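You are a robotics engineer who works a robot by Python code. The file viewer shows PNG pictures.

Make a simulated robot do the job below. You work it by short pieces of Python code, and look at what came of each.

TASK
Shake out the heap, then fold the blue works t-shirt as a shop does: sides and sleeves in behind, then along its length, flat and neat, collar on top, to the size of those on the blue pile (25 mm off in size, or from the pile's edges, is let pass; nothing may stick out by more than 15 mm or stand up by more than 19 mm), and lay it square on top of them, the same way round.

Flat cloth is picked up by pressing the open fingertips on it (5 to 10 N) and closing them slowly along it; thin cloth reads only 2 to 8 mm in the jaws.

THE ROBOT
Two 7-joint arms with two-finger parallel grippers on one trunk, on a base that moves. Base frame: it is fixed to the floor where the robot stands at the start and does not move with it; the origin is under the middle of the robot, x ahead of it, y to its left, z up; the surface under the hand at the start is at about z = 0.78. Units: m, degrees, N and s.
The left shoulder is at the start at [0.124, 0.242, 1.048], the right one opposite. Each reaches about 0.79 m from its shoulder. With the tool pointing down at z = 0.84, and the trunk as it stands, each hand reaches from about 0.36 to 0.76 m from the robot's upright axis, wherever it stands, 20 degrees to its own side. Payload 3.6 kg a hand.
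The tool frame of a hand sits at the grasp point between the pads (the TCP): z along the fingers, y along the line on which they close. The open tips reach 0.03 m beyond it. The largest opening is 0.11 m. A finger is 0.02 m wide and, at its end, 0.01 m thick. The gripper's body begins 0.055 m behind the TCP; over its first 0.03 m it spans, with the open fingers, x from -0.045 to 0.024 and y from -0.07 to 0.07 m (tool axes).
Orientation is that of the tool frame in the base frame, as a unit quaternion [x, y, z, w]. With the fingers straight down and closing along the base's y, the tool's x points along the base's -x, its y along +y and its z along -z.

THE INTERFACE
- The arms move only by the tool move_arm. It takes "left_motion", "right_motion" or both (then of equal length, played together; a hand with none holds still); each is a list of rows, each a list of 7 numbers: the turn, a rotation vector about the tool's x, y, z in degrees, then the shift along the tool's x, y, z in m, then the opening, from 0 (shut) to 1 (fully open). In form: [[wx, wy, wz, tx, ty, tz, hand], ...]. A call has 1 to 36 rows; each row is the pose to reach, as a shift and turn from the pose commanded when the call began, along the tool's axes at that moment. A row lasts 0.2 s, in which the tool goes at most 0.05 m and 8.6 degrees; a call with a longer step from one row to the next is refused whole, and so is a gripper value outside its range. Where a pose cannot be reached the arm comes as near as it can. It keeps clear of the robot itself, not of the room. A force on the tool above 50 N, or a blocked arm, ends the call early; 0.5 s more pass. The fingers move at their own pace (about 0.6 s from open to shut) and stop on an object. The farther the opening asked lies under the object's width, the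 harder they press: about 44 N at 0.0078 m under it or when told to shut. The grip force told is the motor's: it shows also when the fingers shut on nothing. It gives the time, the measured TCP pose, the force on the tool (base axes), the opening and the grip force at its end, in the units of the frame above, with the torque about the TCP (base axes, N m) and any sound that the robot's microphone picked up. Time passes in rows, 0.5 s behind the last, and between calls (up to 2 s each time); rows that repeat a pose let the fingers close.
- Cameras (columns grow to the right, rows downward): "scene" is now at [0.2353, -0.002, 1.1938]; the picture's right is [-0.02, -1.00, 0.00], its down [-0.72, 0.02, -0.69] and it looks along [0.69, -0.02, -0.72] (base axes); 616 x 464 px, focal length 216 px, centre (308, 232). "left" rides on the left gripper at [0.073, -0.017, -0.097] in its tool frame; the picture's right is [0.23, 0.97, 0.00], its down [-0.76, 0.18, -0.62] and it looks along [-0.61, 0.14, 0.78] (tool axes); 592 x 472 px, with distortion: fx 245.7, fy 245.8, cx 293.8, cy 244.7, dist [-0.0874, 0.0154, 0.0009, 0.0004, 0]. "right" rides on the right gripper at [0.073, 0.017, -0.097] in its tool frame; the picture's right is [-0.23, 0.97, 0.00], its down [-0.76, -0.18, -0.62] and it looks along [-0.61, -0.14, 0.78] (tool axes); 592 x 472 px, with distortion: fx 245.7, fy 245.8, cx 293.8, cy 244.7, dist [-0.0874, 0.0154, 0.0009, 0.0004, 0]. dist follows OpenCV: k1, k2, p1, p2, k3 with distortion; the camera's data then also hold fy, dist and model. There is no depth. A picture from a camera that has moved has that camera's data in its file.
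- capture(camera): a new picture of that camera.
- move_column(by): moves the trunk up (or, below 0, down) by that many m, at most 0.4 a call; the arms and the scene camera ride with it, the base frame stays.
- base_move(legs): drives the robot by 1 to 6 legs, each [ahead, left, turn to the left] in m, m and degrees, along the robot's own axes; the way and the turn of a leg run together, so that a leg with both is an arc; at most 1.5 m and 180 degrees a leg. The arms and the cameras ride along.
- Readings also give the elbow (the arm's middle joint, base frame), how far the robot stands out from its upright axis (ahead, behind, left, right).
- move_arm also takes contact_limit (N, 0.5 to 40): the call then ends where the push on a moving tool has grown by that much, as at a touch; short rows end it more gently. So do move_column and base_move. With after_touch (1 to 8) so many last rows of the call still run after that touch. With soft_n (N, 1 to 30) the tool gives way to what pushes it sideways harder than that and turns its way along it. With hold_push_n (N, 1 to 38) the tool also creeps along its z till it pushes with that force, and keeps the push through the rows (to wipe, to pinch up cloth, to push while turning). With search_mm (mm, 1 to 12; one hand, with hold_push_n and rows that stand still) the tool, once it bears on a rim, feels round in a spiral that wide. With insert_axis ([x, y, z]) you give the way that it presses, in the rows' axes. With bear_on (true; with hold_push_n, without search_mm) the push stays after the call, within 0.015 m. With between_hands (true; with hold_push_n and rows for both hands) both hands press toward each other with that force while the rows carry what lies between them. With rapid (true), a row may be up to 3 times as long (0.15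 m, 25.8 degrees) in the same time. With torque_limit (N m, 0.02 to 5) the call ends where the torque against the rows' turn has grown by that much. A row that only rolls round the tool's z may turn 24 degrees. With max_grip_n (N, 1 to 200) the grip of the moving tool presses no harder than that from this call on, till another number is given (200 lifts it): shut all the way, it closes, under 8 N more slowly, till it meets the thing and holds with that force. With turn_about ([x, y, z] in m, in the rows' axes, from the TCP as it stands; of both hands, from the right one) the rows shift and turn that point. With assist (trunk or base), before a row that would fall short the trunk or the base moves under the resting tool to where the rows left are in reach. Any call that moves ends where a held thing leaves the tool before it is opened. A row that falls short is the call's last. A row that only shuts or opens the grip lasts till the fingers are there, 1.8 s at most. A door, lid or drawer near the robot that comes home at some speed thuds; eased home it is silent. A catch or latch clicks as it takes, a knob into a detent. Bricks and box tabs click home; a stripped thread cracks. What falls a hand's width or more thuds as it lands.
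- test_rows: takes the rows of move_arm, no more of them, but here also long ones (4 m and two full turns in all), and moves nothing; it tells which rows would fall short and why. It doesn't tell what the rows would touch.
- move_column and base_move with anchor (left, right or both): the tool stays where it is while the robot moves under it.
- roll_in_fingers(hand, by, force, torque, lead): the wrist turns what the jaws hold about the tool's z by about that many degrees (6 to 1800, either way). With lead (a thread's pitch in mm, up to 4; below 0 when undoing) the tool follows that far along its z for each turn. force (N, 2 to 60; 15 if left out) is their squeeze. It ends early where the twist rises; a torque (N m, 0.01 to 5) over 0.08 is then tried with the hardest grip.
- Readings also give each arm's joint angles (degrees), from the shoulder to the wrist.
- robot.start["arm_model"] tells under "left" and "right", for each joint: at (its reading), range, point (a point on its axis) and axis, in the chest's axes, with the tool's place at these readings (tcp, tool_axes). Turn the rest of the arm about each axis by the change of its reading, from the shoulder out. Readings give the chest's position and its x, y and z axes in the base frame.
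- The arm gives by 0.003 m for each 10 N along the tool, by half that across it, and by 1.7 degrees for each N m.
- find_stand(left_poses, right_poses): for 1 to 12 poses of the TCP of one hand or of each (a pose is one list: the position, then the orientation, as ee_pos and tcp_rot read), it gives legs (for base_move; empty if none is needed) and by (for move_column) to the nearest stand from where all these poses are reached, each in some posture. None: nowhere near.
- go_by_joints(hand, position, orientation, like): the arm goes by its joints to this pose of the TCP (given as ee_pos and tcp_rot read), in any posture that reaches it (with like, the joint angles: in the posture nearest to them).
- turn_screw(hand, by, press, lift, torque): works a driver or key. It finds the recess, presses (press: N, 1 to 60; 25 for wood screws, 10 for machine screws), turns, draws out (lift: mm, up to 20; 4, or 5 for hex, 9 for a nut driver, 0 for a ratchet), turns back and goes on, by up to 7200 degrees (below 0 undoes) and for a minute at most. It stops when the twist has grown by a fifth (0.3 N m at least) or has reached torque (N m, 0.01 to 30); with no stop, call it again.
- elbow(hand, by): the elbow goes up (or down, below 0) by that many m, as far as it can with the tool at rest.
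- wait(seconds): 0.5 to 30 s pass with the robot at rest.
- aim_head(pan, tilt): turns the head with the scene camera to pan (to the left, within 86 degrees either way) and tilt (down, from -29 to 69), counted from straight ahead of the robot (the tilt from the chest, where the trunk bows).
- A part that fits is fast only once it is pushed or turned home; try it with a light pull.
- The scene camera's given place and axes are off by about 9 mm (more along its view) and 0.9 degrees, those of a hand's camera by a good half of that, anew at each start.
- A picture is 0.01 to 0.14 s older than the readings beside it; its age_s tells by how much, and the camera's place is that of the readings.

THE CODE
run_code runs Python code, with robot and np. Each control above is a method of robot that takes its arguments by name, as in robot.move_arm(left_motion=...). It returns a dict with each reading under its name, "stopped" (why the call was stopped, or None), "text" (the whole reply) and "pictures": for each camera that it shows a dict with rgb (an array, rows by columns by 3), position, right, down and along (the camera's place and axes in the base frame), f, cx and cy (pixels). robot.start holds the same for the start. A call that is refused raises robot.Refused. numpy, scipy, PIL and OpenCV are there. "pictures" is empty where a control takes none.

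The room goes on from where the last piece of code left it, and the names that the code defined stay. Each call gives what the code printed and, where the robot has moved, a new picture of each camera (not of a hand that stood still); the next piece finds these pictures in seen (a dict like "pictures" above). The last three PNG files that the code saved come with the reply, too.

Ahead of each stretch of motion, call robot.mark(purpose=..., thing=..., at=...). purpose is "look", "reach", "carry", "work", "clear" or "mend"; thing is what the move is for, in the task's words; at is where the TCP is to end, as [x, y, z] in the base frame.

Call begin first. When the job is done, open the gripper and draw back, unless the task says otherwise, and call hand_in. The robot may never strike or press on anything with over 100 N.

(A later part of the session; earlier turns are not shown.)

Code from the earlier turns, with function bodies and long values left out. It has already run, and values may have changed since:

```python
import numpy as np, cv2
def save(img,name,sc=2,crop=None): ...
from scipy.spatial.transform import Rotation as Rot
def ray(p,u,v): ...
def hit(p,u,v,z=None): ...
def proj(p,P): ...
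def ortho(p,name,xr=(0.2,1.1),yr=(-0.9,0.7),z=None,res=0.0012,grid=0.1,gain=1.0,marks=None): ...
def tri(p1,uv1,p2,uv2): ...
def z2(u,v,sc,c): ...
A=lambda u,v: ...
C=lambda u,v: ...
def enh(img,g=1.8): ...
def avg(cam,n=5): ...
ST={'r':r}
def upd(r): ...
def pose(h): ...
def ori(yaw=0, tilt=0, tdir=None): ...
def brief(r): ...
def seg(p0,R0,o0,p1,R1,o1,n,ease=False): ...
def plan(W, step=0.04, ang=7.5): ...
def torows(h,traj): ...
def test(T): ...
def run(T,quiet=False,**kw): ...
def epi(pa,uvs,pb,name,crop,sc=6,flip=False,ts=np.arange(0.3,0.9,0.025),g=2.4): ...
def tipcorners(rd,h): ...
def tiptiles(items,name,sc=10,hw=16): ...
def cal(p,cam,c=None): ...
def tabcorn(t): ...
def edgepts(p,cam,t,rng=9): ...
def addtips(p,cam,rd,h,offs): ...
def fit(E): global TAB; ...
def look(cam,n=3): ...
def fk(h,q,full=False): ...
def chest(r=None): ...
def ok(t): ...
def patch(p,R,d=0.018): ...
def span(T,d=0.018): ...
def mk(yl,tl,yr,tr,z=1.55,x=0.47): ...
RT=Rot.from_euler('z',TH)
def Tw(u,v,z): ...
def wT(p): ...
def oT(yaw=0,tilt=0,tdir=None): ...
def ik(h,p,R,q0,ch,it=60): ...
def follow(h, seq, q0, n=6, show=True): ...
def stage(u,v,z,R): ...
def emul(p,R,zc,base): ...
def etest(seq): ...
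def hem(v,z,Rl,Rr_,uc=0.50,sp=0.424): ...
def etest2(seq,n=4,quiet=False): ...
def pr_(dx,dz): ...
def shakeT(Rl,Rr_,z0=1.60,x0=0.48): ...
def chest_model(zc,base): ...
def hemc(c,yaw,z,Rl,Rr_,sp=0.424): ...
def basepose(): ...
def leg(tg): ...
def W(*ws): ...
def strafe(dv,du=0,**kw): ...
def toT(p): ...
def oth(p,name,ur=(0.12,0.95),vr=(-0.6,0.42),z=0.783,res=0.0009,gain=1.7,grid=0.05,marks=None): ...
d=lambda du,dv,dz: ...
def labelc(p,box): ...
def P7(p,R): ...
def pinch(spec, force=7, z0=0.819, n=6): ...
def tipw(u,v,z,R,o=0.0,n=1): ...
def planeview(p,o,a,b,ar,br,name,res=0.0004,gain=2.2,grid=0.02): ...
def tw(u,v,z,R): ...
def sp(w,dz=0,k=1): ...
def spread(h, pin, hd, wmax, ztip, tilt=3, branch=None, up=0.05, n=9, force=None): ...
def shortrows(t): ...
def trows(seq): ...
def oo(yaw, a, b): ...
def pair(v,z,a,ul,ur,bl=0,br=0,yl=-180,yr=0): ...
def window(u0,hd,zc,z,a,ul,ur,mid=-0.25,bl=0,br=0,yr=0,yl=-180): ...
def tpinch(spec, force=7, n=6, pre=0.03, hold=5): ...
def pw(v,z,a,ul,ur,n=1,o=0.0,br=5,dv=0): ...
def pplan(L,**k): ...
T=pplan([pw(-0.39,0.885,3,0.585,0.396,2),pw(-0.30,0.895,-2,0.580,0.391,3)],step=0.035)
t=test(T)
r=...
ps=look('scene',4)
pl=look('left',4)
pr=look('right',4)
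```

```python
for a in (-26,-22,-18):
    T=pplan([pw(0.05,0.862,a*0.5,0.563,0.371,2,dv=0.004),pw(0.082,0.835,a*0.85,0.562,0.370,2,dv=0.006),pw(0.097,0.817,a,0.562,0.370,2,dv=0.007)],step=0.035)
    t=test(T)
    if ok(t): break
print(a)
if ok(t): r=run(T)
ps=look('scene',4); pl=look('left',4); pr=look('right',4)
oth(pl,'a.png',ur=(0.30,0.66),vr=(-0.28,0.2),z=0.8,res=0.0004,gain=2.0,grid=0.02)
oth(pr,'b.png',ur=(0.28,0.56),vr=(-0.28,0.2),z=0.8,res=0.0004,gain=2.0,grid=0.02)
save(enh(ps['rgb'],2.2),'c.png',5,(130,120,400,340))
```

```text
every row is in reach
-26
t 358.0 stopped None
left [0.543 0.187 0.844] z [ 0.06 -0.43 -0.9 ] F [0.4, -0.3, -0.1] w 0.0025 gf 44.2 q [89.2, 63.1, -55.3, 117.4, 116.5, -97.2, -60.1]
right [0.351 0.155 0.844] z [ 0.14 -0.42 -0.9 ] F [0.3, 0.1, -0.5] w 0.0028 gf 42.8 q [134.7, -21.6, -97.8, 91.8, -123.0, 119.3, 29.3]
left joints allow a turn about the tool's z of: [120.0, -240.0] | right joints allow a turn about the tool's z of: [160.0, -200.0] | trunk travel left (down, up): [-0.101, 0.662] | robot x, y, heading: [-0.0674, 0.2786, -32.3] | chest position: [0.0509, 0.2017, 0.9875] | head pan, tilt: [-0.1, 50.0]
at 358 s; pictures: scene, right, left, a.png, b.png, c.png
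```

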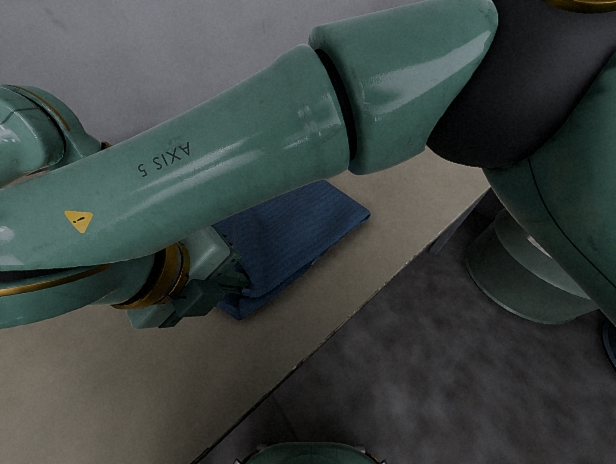

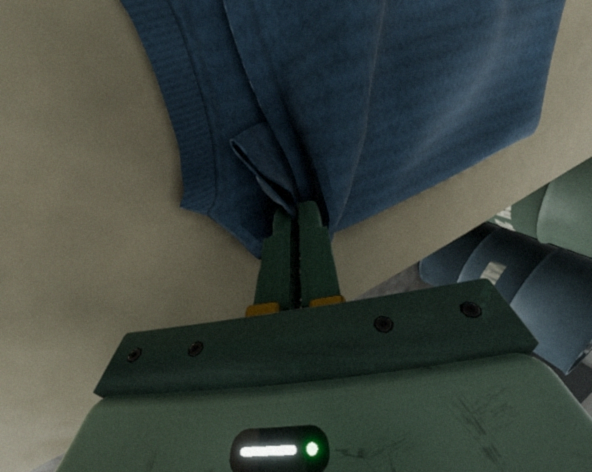

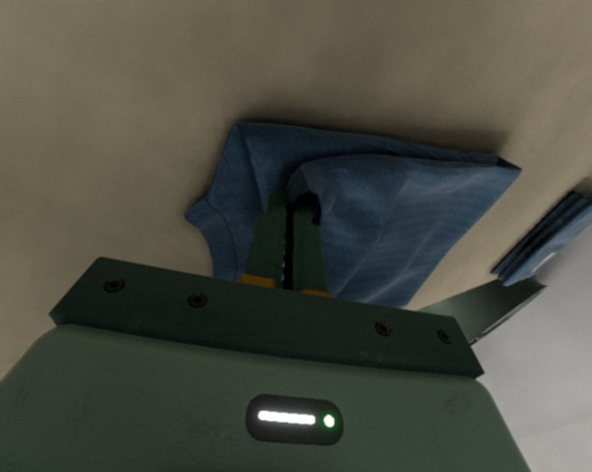

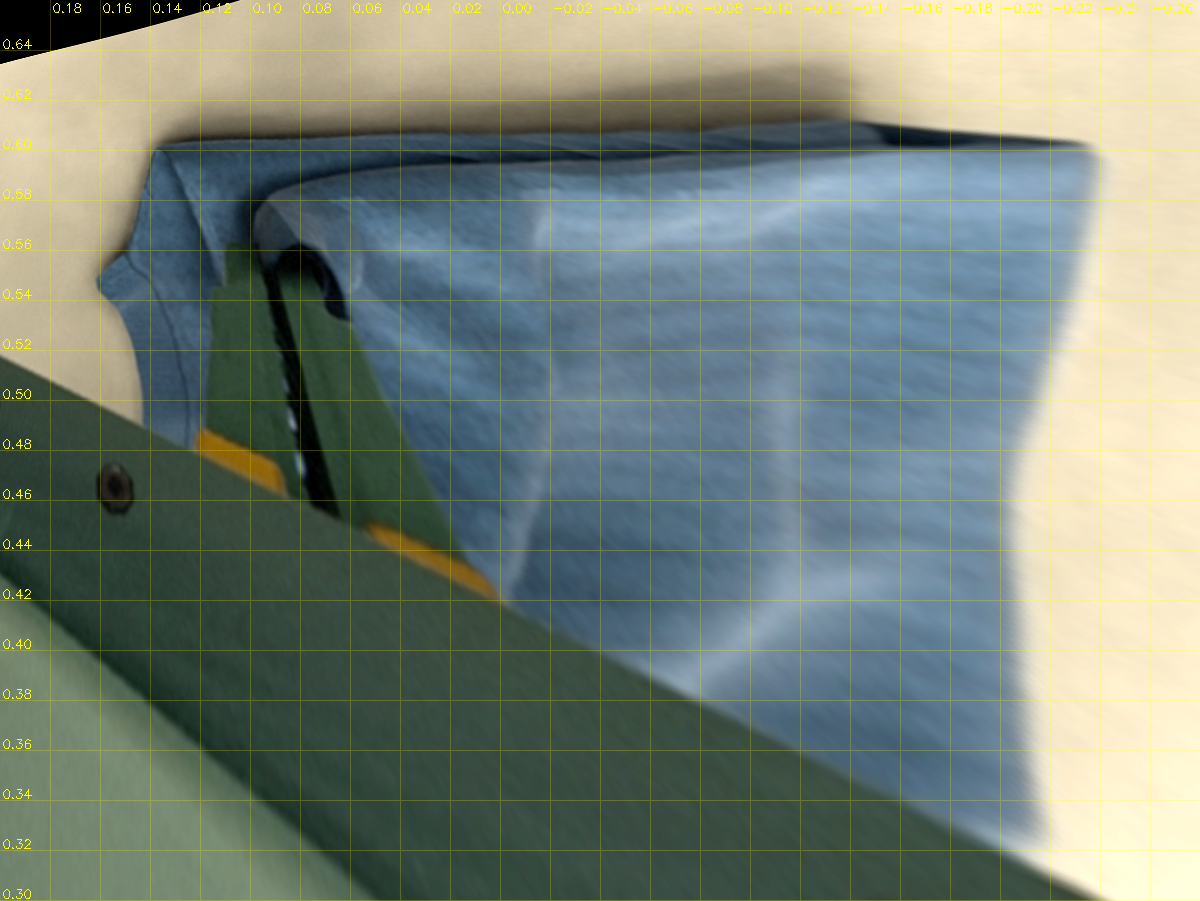

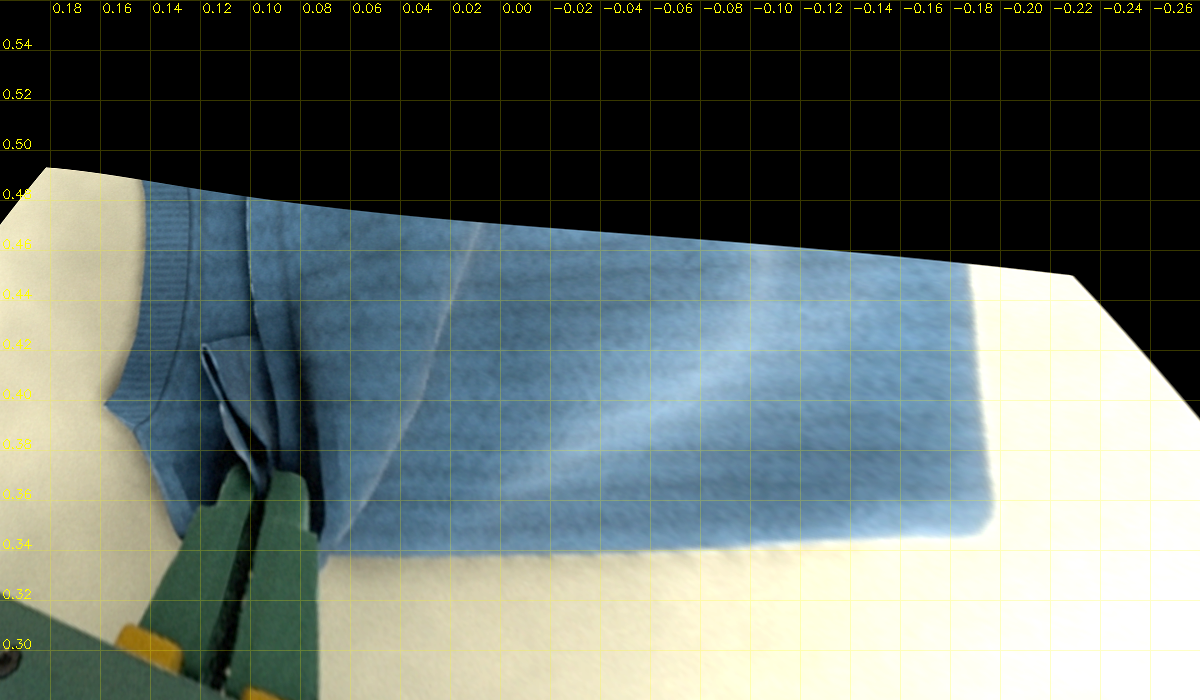

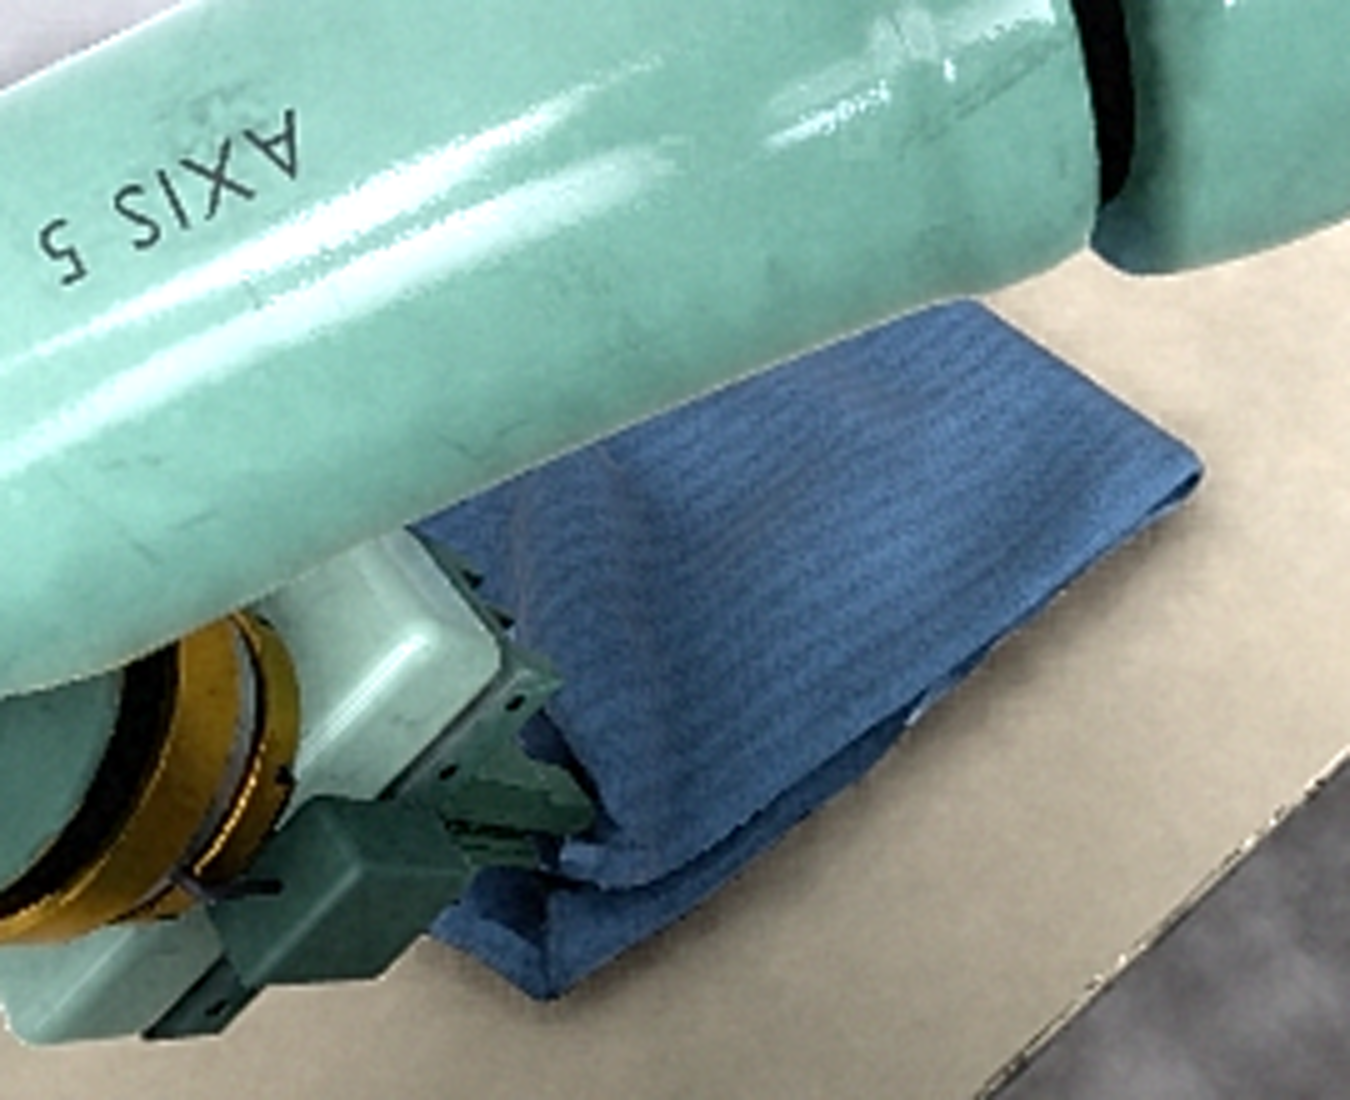

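```python
o=0.13
T=pplan([pw(0.108,0.809,-22,0.566,0.370,3,dv=0.008),pw(0.109,0.809,-22,0.566,0.370,2,o,dv=0.008),pw(0.14,0.811,-14,0.566,0.370,3,o,dv=0.008),pw(0.135,0.87,-10,0.565,0.366,3,0.5,dv=0.008)],step=0.035)
t=test(T)
if ok(t): r=run(T)
ps=look('scene',4); pl=look('left',6); pr=look('right',6)
oth(pl,'a.png',ur=(0.30,0.66),vr=(-0.28,0.2),z=0.8,res=0.0004,gain=2.0,grid=0.02)
oth(pr,'b.png',ur=(0.28,0.56),vr=(-0.28,0.2),z=0.8,res=0.0004,gain=2.0,grid=0.02)
save(enh(ps['rgb'],2.2),'c.png',5,(130,120,400,340))
```

```text
every row is in reach
t 361.6 stopped None
left [0.542 0.218 0.899] z [ 0.02 -0.18 -0.98] F [0.4, 0.0, -0.1] w 0.0552 gf 0.0 q [108.7, 59.5, -65.4, 111.3, 140.2, -125.1, -44.3]
right [0.344 0.184 0.9  ] z [ 0.11 -0.16 -0.98] F [0.5, 0.3, -0.4] w 0.0552 gf 0.0 q [133.4, -16.4, -85.5, 91.7, -117.2, 117.4, 28.7]
left joints allow a turn about the tool's z of: [150.0, -250.0] | right joints allow a turn about the tool's z of: [170.0, -200.0] | trunk travel left (down, up): [-0.101, 0.662] | robot x, y, heading: [-0.0674, 0.2786, -32.3] | chest position: [0.0511, 0.2022, 0.9875] | head pan, tilt: [-0.1, 50.0]
at 362 s; pictures: scene, right, left, a.png, b.png, c.png
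```

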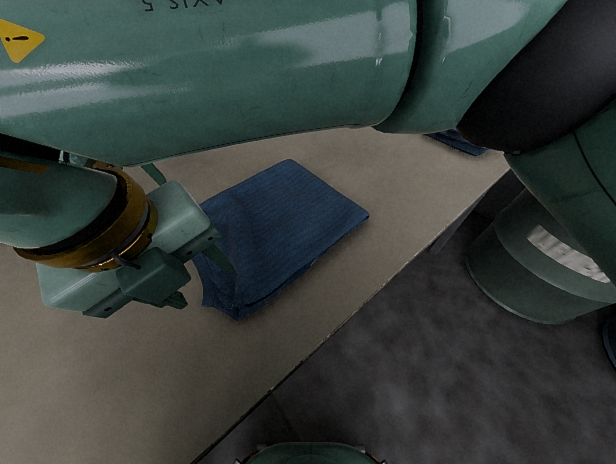

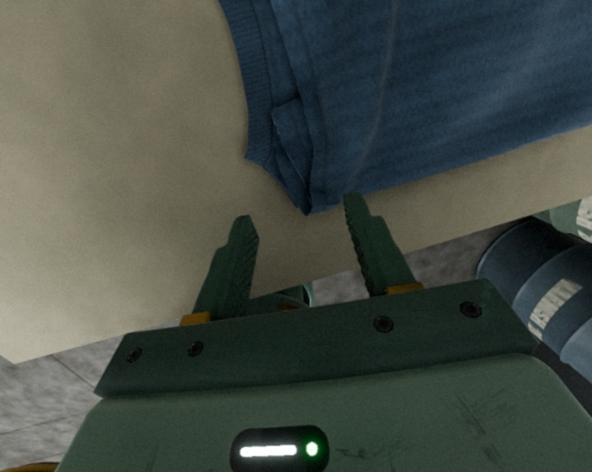

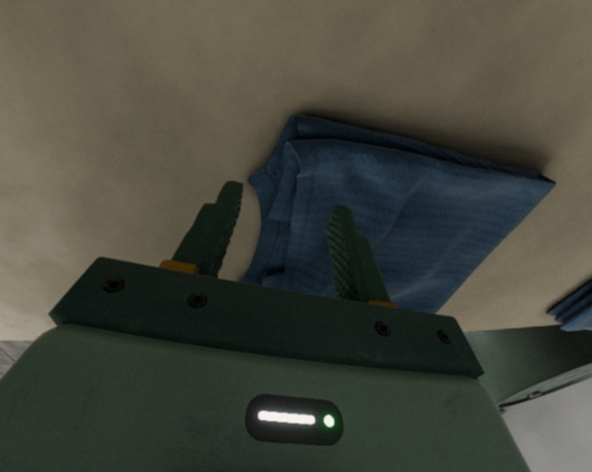

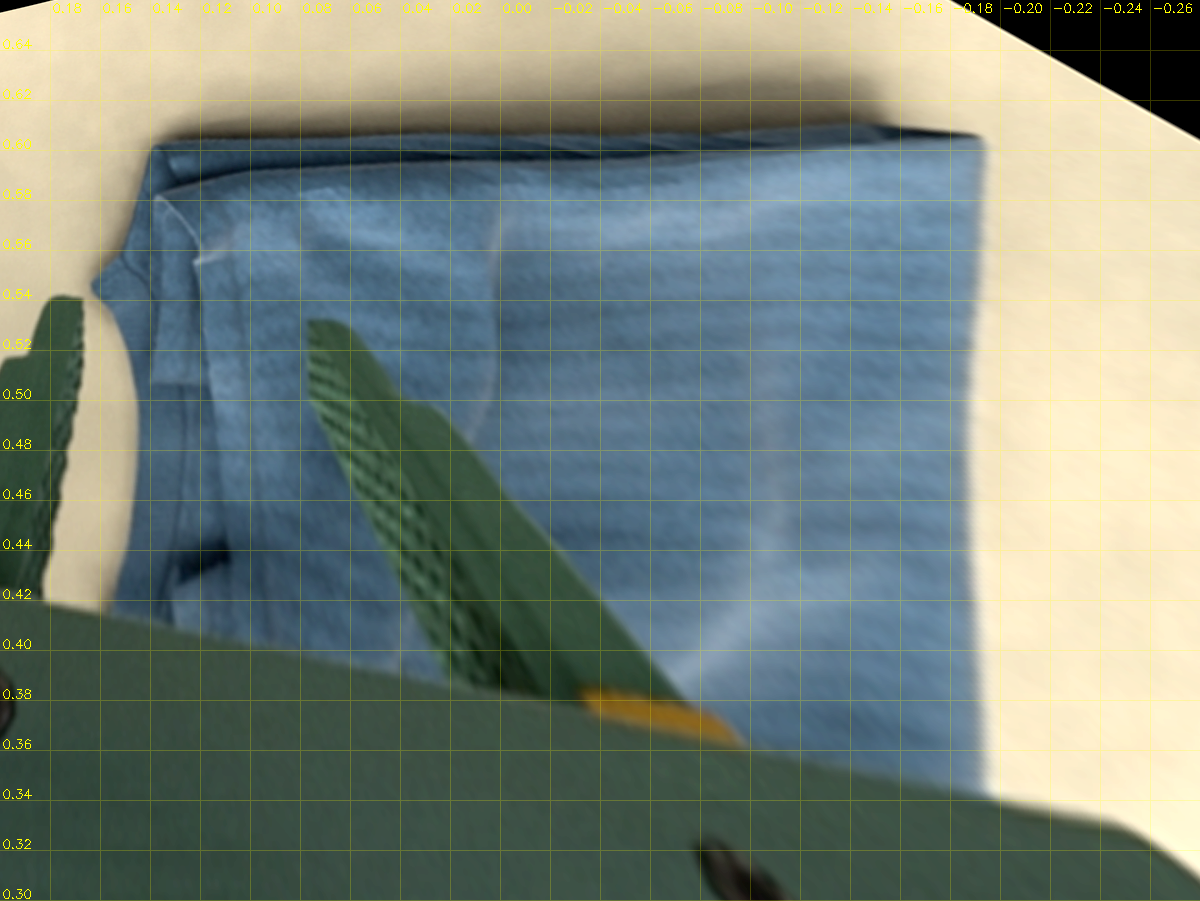

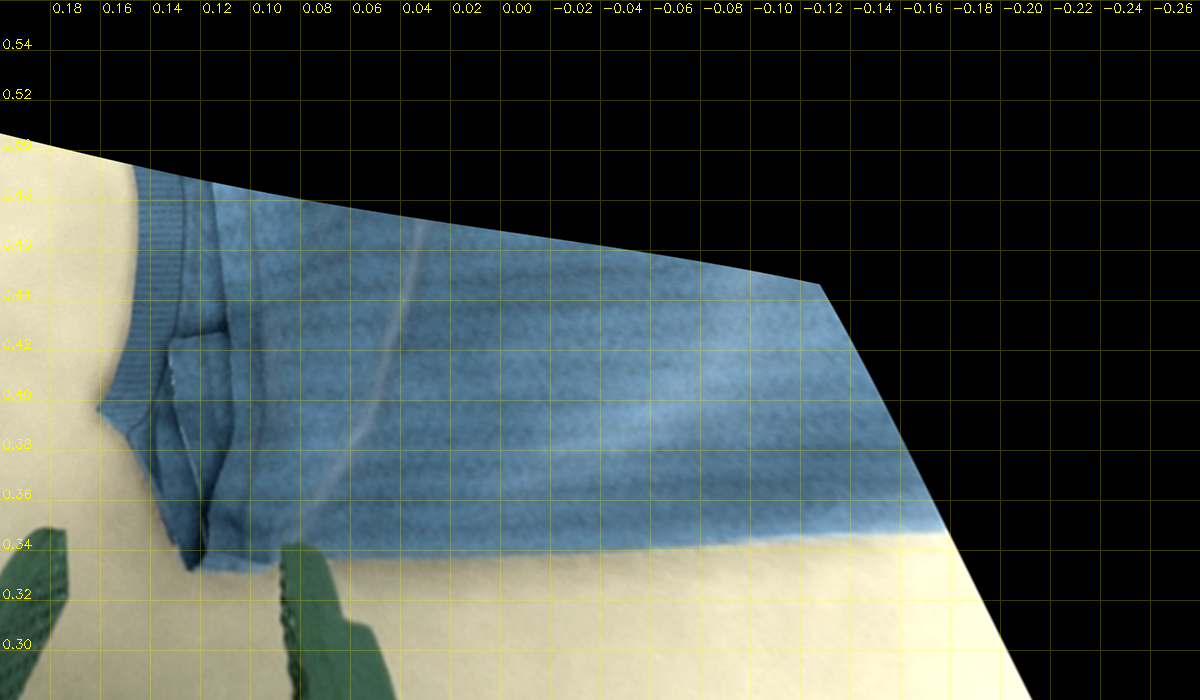

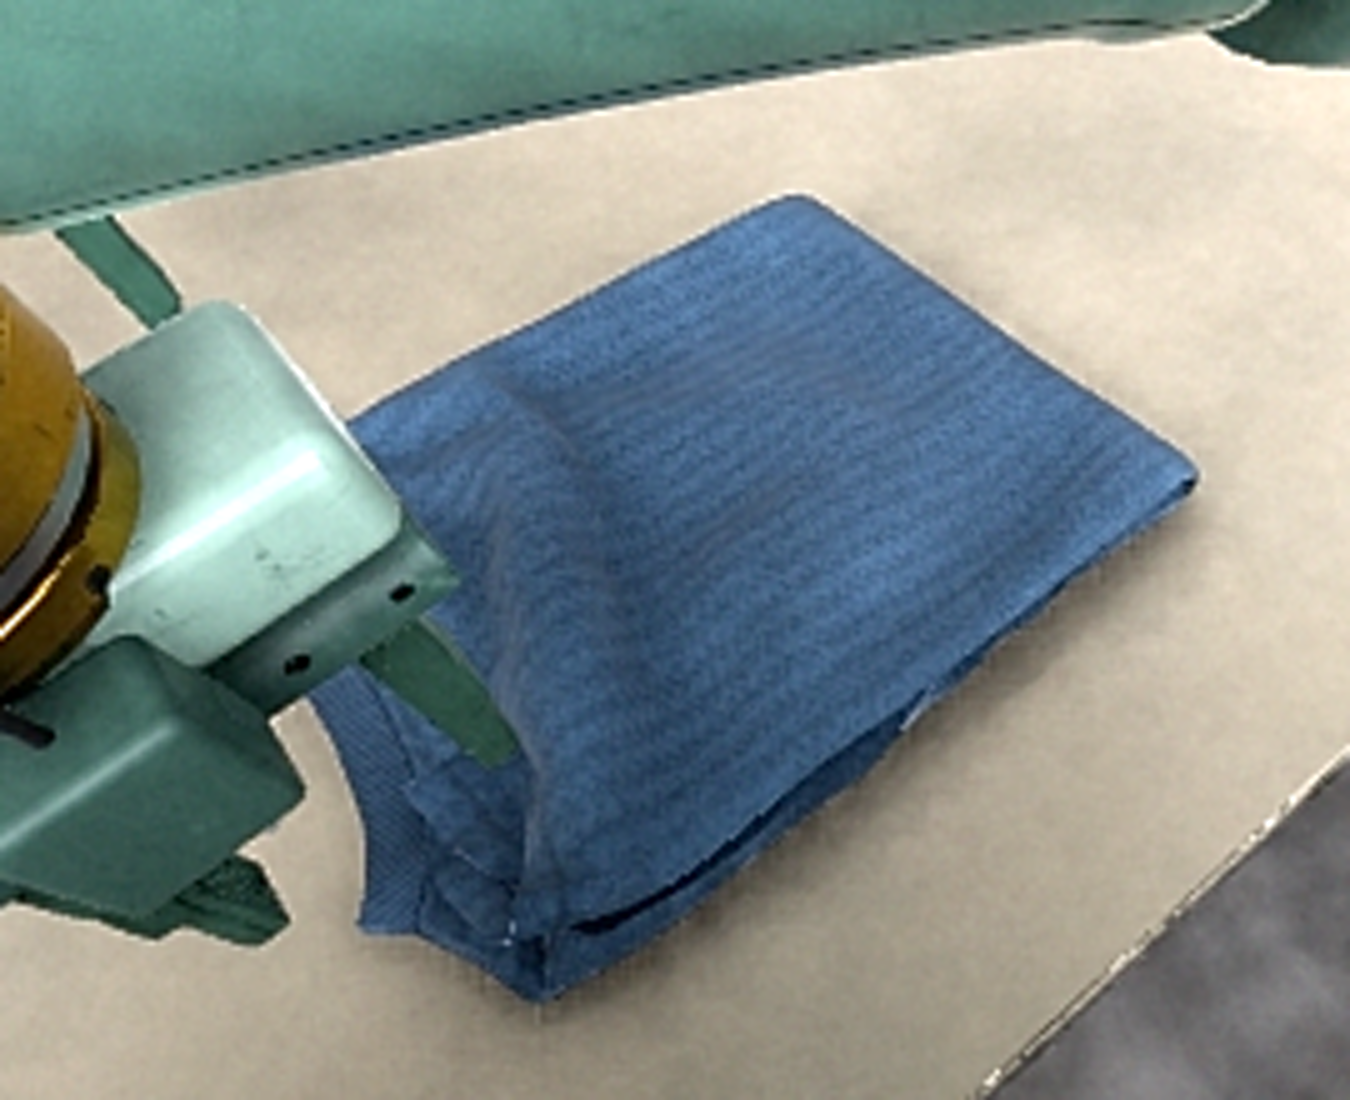

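```python
pts=[(466,258),(470,275),(485,295),(510,312),(540,323),(565,322)]
P=np.array([wT(hit(ps,*q,z=0.0)) for q in pts]);print(P.round(3))
A=np.c_[2*P[:,:2],np.ones(len(P))];s=np.linalg.lstsq(A,(P[:,:2]**2).sum(1),rcond=None)[0];print('drum',s[:2],np.sqrt(s[2]+s[0]**2+s[1]**2))
print('second drum',wT(hit(ps,603,340,z=0.0)).round(3))
save(enh(ps['rgb'],2.5),'a.png',2)
# better chest model from the real readings
print(chest()[0],chest()[1].round(3)); print(chest_model(0.9875,basepose()))
```

```text
[[ 0.131 -1.103  0.   ]
 [ 0.061 -1.004  0.   ]
 [-0.048 -0.945  0.   ]
 [-0.17  -0.949  0.   ]
 [-0.287 -1.005  0.   ]
 [-0.366 -1.109  0.   ]]
drum [-0.11416442 -1.20932257] 0.26908703621886076
second drum [-0.505 -1.148  0.   ]
[0.0511 0.2022 0.9875] [[ 0.784  0.533  0.32 ]
 [-0.493  0.846 -0.201]
 [-0.378 -0.     0.926]]
(array([0.03872033, 0.21151351, 0.9875    ]), array([[ 0.79349305,  0.53435235,  0.29126679],
       [-0.50162548,  0.84526183, -0.18413122],
       [-0.34458765,  0.        ,  0.93875415]]))
at 362 s; pictures: a.png
```

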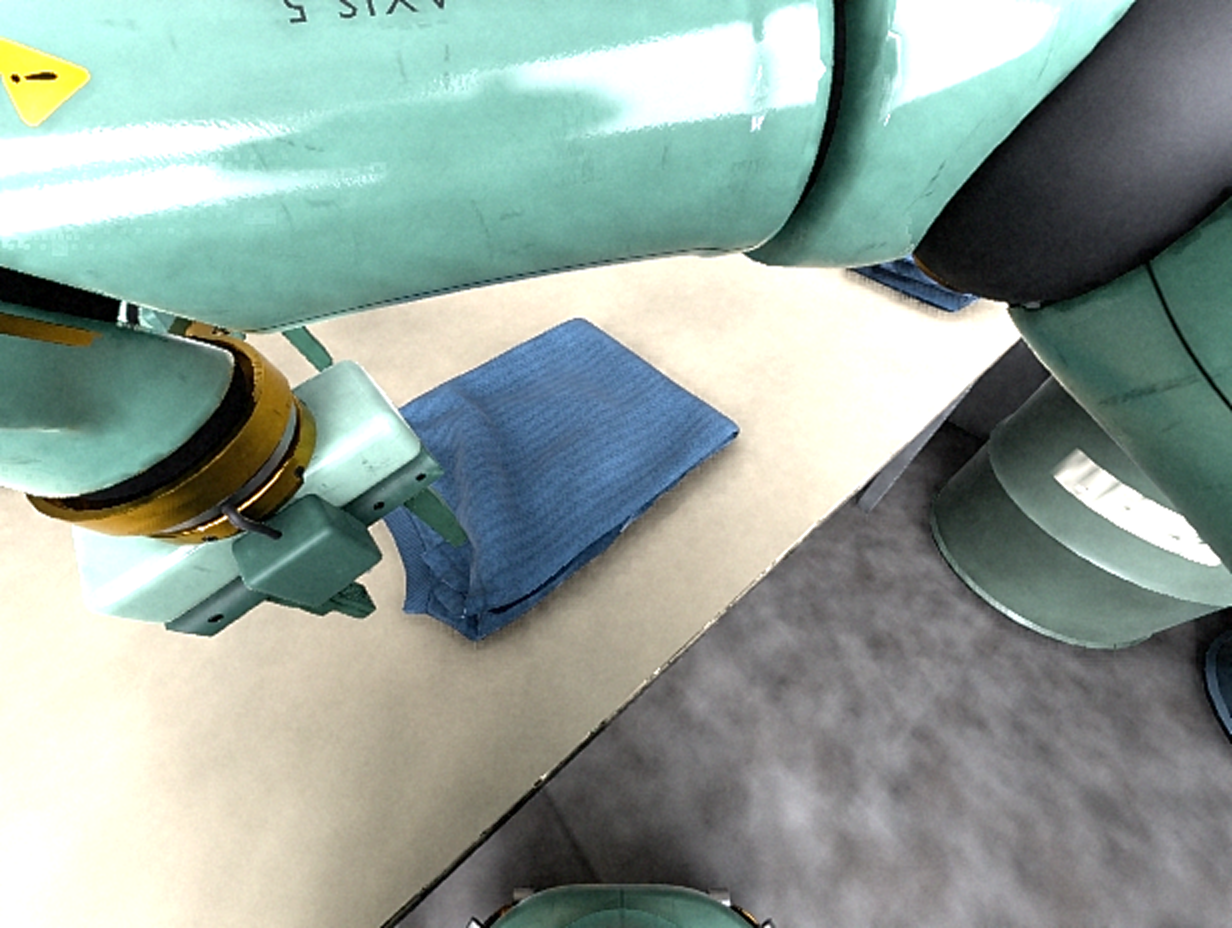

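```python
def moved(p,b_from,b_to):
    q=dict(p);M=Rot.from_euler('z',b_to[2]-b_from[2],degrees=True)
    q['position']=Tw(b_to[0],b_to[1],0)+M.apply(np.array(p['position'])-Tw(b_from[0],b_from[1],0))
    for k in('right','down','along'): q[k]=M.apply(p[k])
    return q
p1=moved(ps,basepose(),(-0.0211,-0.2010,-39.86))
P2=np.array([wT(hit(p1,*q,z=0.0)) for q in [(421,318),(428,345),(445,370),(470,391),(500,401),(530,401)]]);print(P2.round(3))
for PP in (P2,np.r_[P,P2]):
    A=np.c_[2*PP[:,:2],np.ones(len(PP))];s=np.linalg.lstsq(A,(PP[:,:2]**2).sum(1),rcond=None)[0];print('drum',s[:2],np.sqrt(s[2]+s[0]**2+s[1]**2))
b=basepose();Rb=Rot.from_euler('z',b[2],degrees=True)
for q in [(237,462),(385,462),(260,446),(362,446),(310,442)]:
    print(q,[Rb.inv().apply(wT(hit(ps,*q,z=z))-[b[0],b[1],0]).round(3)[:2].tolist() for z in (0.08,0.2,0.3)])
print([l for l in ST['r']['text'].split('\n') if 'stands out' in l or 'elbow' in l])
print({k:v for k,v in robot.start.items() if k not in('text','pictures','arm_model')}.keys())
save(enh(look('scene',8)['rgb'],3),'a.png',6,(210,410,420,464))
```

```text
[[ 0.11  -1.052  0.   ]
 [ 0.02  -0.966  0.   ]
 [-0.082 -0.932  0.   ]
 [-0.187 -0.942  0.   ]
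 [-0.281 -1.003  0.   ]
 [-0.36  -1.097  0.   ]]
drum [-0.11023273 -1.19772906] 0.26542597498714676
drum [-0.11242387 -1.20190629] 0.2661708525028911
(237, 462) [[0.151, 0.24], [0.166, 0.213], [0.178, 0.191]]
(385, 462) [[0.152, -0.251], [0.166, -0.222], [0.179, -0.197]]
(260, 446) [[0.189, 0.169], [0.2, 0.151], [0.208, 0.135]]
(362, 446) [[0.19, -0.181], [0.2, -0.159], [0.208, -0.141]]
(310, 442) [[0.199, -0.002], [0.208, -0.001], [0.216, -0.0]]
['left_elbow: [0.4841, 0.5161, 0.9819]', 'right_elbow: [0.2282, -0.0581, 1.0878]', 'stands out: [0.6, 0.32, 0.57, 0.31]']
dict_keys(['stopped', 't', 'left_ee_pos', 'left_tcp_rot', 'left_force', 'left_ft_torque', 'left_width', 'left_finger_force', 'left_joint angles', 'left_elbow', 'right_ee_pos', 'right_tcp_rot', 'right_force', 'right_ft_torque', 'right_width', 'right_finger_force', 'right_joint angles', 'right_elbow', 'trunk travel left (down, up)', 'robot x, y, heading', 'stands out', 'chest position', 'chest axes', 'head pan, tilt'])
at 362 s; pictures: a.png
```

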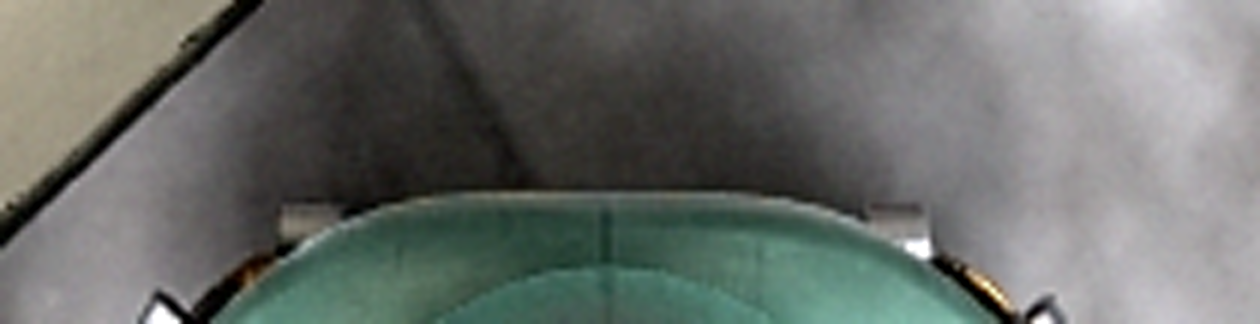

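```python
def chest_model(zc,base):
    zs=[0.887,0.9875,1.053,1.353,1.503,1.65]
    x=np.interp(zc,zs,[0.156,0.137,0.1057,0.015,0.002,0.0]);b=np.interp(zc,zs,[25,22.2,17,2.3,0.35,0])
    Rb=RT*Rot.from_euler('z',base[2],degrees=True)
    return Tw(base[0],base[1],0)+Rb.apply([x,0,zc]),(Rb*Rot.from_euler('y',b,degrees=True)).as_matrix()
def window(u0,hd,zc,z,a,ul,ur,mid=-0.25,bl=0,br=5):
    b=(u0,0,hd);res=[]
    pre=[(zc,b,pair(mid,z,a,ul,ur,bl,br,-180,-180),10)]
    for end in (mid+0.39,mid-0.39):
        s=shortrows(trows(pre+[(zc,b,pair(end,z,a,ul,ur,bl,br,-180,-180),26)]))
        bad=sorted((r_,h,s[h][1]) for h in s for r_ in s[h][0] if r_>=10)
        if bad and bad[0][0]==10: return 'mid bad %s %s'%(bad[0][1],bad[0][2])
        res.append('%.2f %s'%(mid+(end-mid)*((bad[0][0]-11)/26 if bad else 1),(bad[0][1][0]+':'+bad[0][2]) if bad else ''))
    return res
for hd,m in ((-55,-0.18),(-65,-0.24),(-75,-0.3)):
  for u0 in (-0.02,0.03):
    for zc in (1.1,1.2):
        print(hd,u0,zc,'end45',window(u0,hd,zc,0.86,45,0.542,0.334,m),'end30',window(u0,hd,zc,0.86,30,0.542,0.334,m-0.06),'start30',window(u0,hd,zc,1.15,30,0.55,0.342,m))
```

```text
-55 -0.02 1.1 end45 ['0.00 r:joint 2', '-0.21 l:joint 5'] end30 ['-0.04 r:joint 2', '-0.36 l:the arm is stretched'] start30 mid bad left joint 5
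-55 -0.02 1.2 end45 ['0.02 r:joint 2', '-0.26 l:the arm is stretched'] end30 ['-0.03 r:joint 2', '-0.30 l:the arm is stretched'] start30 mid bad left joint 5
-55 0.03 1.1 end45 ['0.04 r:joint 2', '-0.20 l:joint 5'] end30 ['0.00 r:joint 2', '-0.39 l:the arm is stretched'] start30 mid bad left joint 5
-55 0.03 1.2 end45 ["0.08 r:the arm would meet the robot's body", '-0.27 l:the arm is stretched'] end30 ['0.03 r:joint 2', '-0.33 l:the arm is stretched'] start30 mid bad left joint 5
-65 -0.02 1.1 end45 ['-0.10 r:joint 2', '-0.26 l:joint 5'] end30 ['-0.15 r:joint 2', '-0.40 l:the arm is stretched'] start30 mid bad left joint 5
-65 -0.02 1.2 end45 ['-0.14 r:joint 2', '-0.24 r:joint 2'] end30 ['-0.15 r:joint 2', '-0.32 r:joint 2'] start30 mid bad left joint 5
-65 0.03 1.1 end45 ['-0.03 l:joint 3, 5', '-0.24 l:joint 5'] end30 ['-0.08 r:joint 2', '-0.43 l:the arm is stretched'] start30 mid bad left joint 5
-65 0.03 1.2 end45 ['0.00 r:joint 2', '-0.33 l:the arm is stretched'] end30 ['-0.04 r:joint 2', '-0.38 l:the arm is stretched'] start30 mid bad left joint 5
-75 -0.02 1.1 end45 mid bad right joint 2 end30 mid bad right joint 2 start30 mid bad left joint 5
-75 -0.02 1.2 end45 mid bad right joint 2 end30 mid bad right joint 2 start30 mid bad left joint 5
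-75 0.03 1.1 end45 ['-0.15 r:joint 2', '-0.30 l:joint 3, 5'] end30 ['-0.19 r:joint 2', '-0.38 r:joint 2'] start30 mid bad left joint 5
-75 0.03 1.2 end45 mid bad right joint 2 end30 mid bad right joint 2 start30 mid bad left joint 5
at 362 s; pictures: scene
```

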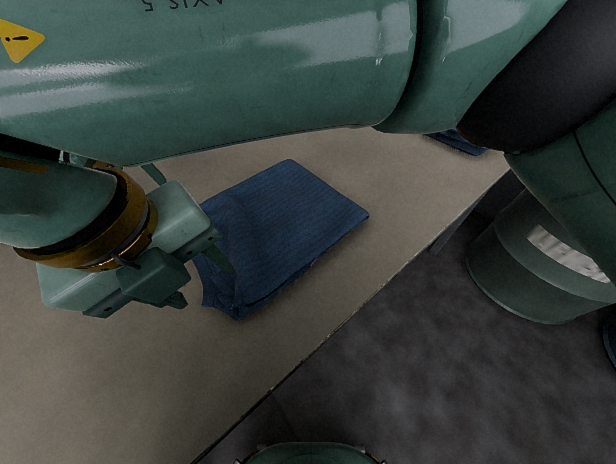

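```python
robot.mark(purpose='reach',thing='folded t-shirt',at=list(Tw(0.362,0.10,0.82)))
PIN={'left':(0.570,0.100),'right':(0.362,0.092)};w0=0.053
def sc(h,w,z,amax=22):
    a=-min(amax,np.degrees(np.arcsin(min(1,0.0098/(w+0.01)))))
    R=oo(-180,a,0);y=R.apply([0,1,0]);y=y*np.sign(y@Tw(0,1,0))
    return Tw(*PIN[h],z)+y*w/2-R.apply([0,0,0.03]),R
T=plan({h:[(*sc(h,w0,0.83),w0/0.11,2),(*sc(h,w0,0.7945),w0/0.11,3)] for h in PIN})
ws=[w0]*5+list(np.linspace(w0,0.008,10)[1:])
Tc={h:[(*sc(h,w,0.7945),w/0.11) for w in ws]+[(*sc(h,0.008,0.7945),0.0)]*3 for h in PIN}
t=test({h:T[h]+Tc[h] for h in PIN})
if ok(t):
    r=run(T)
    pl=look('left',3); pr=look('right',3)
    save(enh(pl['rgb'],2.0),'a.png',3,(100,40,480,300));save(enh(pr['rgb'],2.0),'b.png',3,(100,40,480,300))
```

```text
every row is in reach
t 362.9 stopped None
left [0.549 0.201 0.82 ] z [ 0.02 -0.15 -0.99] F [0.3, -0.2, 0.4] w 0.0521 gf 0.5 q [96.7, 56.8, -65.0, 110.9, 125.6, -117.4, -49.7]
right [0.344 0.168 0.82 ] z [ 0.02 -0.15 -0.99] F [0.1, 0.6, 0.3] w 0.0522 gf 0.1 q [122.6, -15.1, -92.4, 93.6, -120.9, 113.1, 31.4]
left joints allow a turn about the tool's z of: [150.0, -230.0] | right joints allow a turn about the tool's z of: [160.0, -210.0] | trunk travel left (down, up): [-0.101, 0.662] | robot x, y, heading: [-0.0673, 0.2786, -32.3] | chest position: [0.0512, 0.2019, 0.9871] | head pan, tilt: [-0.1, 50.0]
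at 363 s; pictures: scene, right, left, a.png, b.png
```

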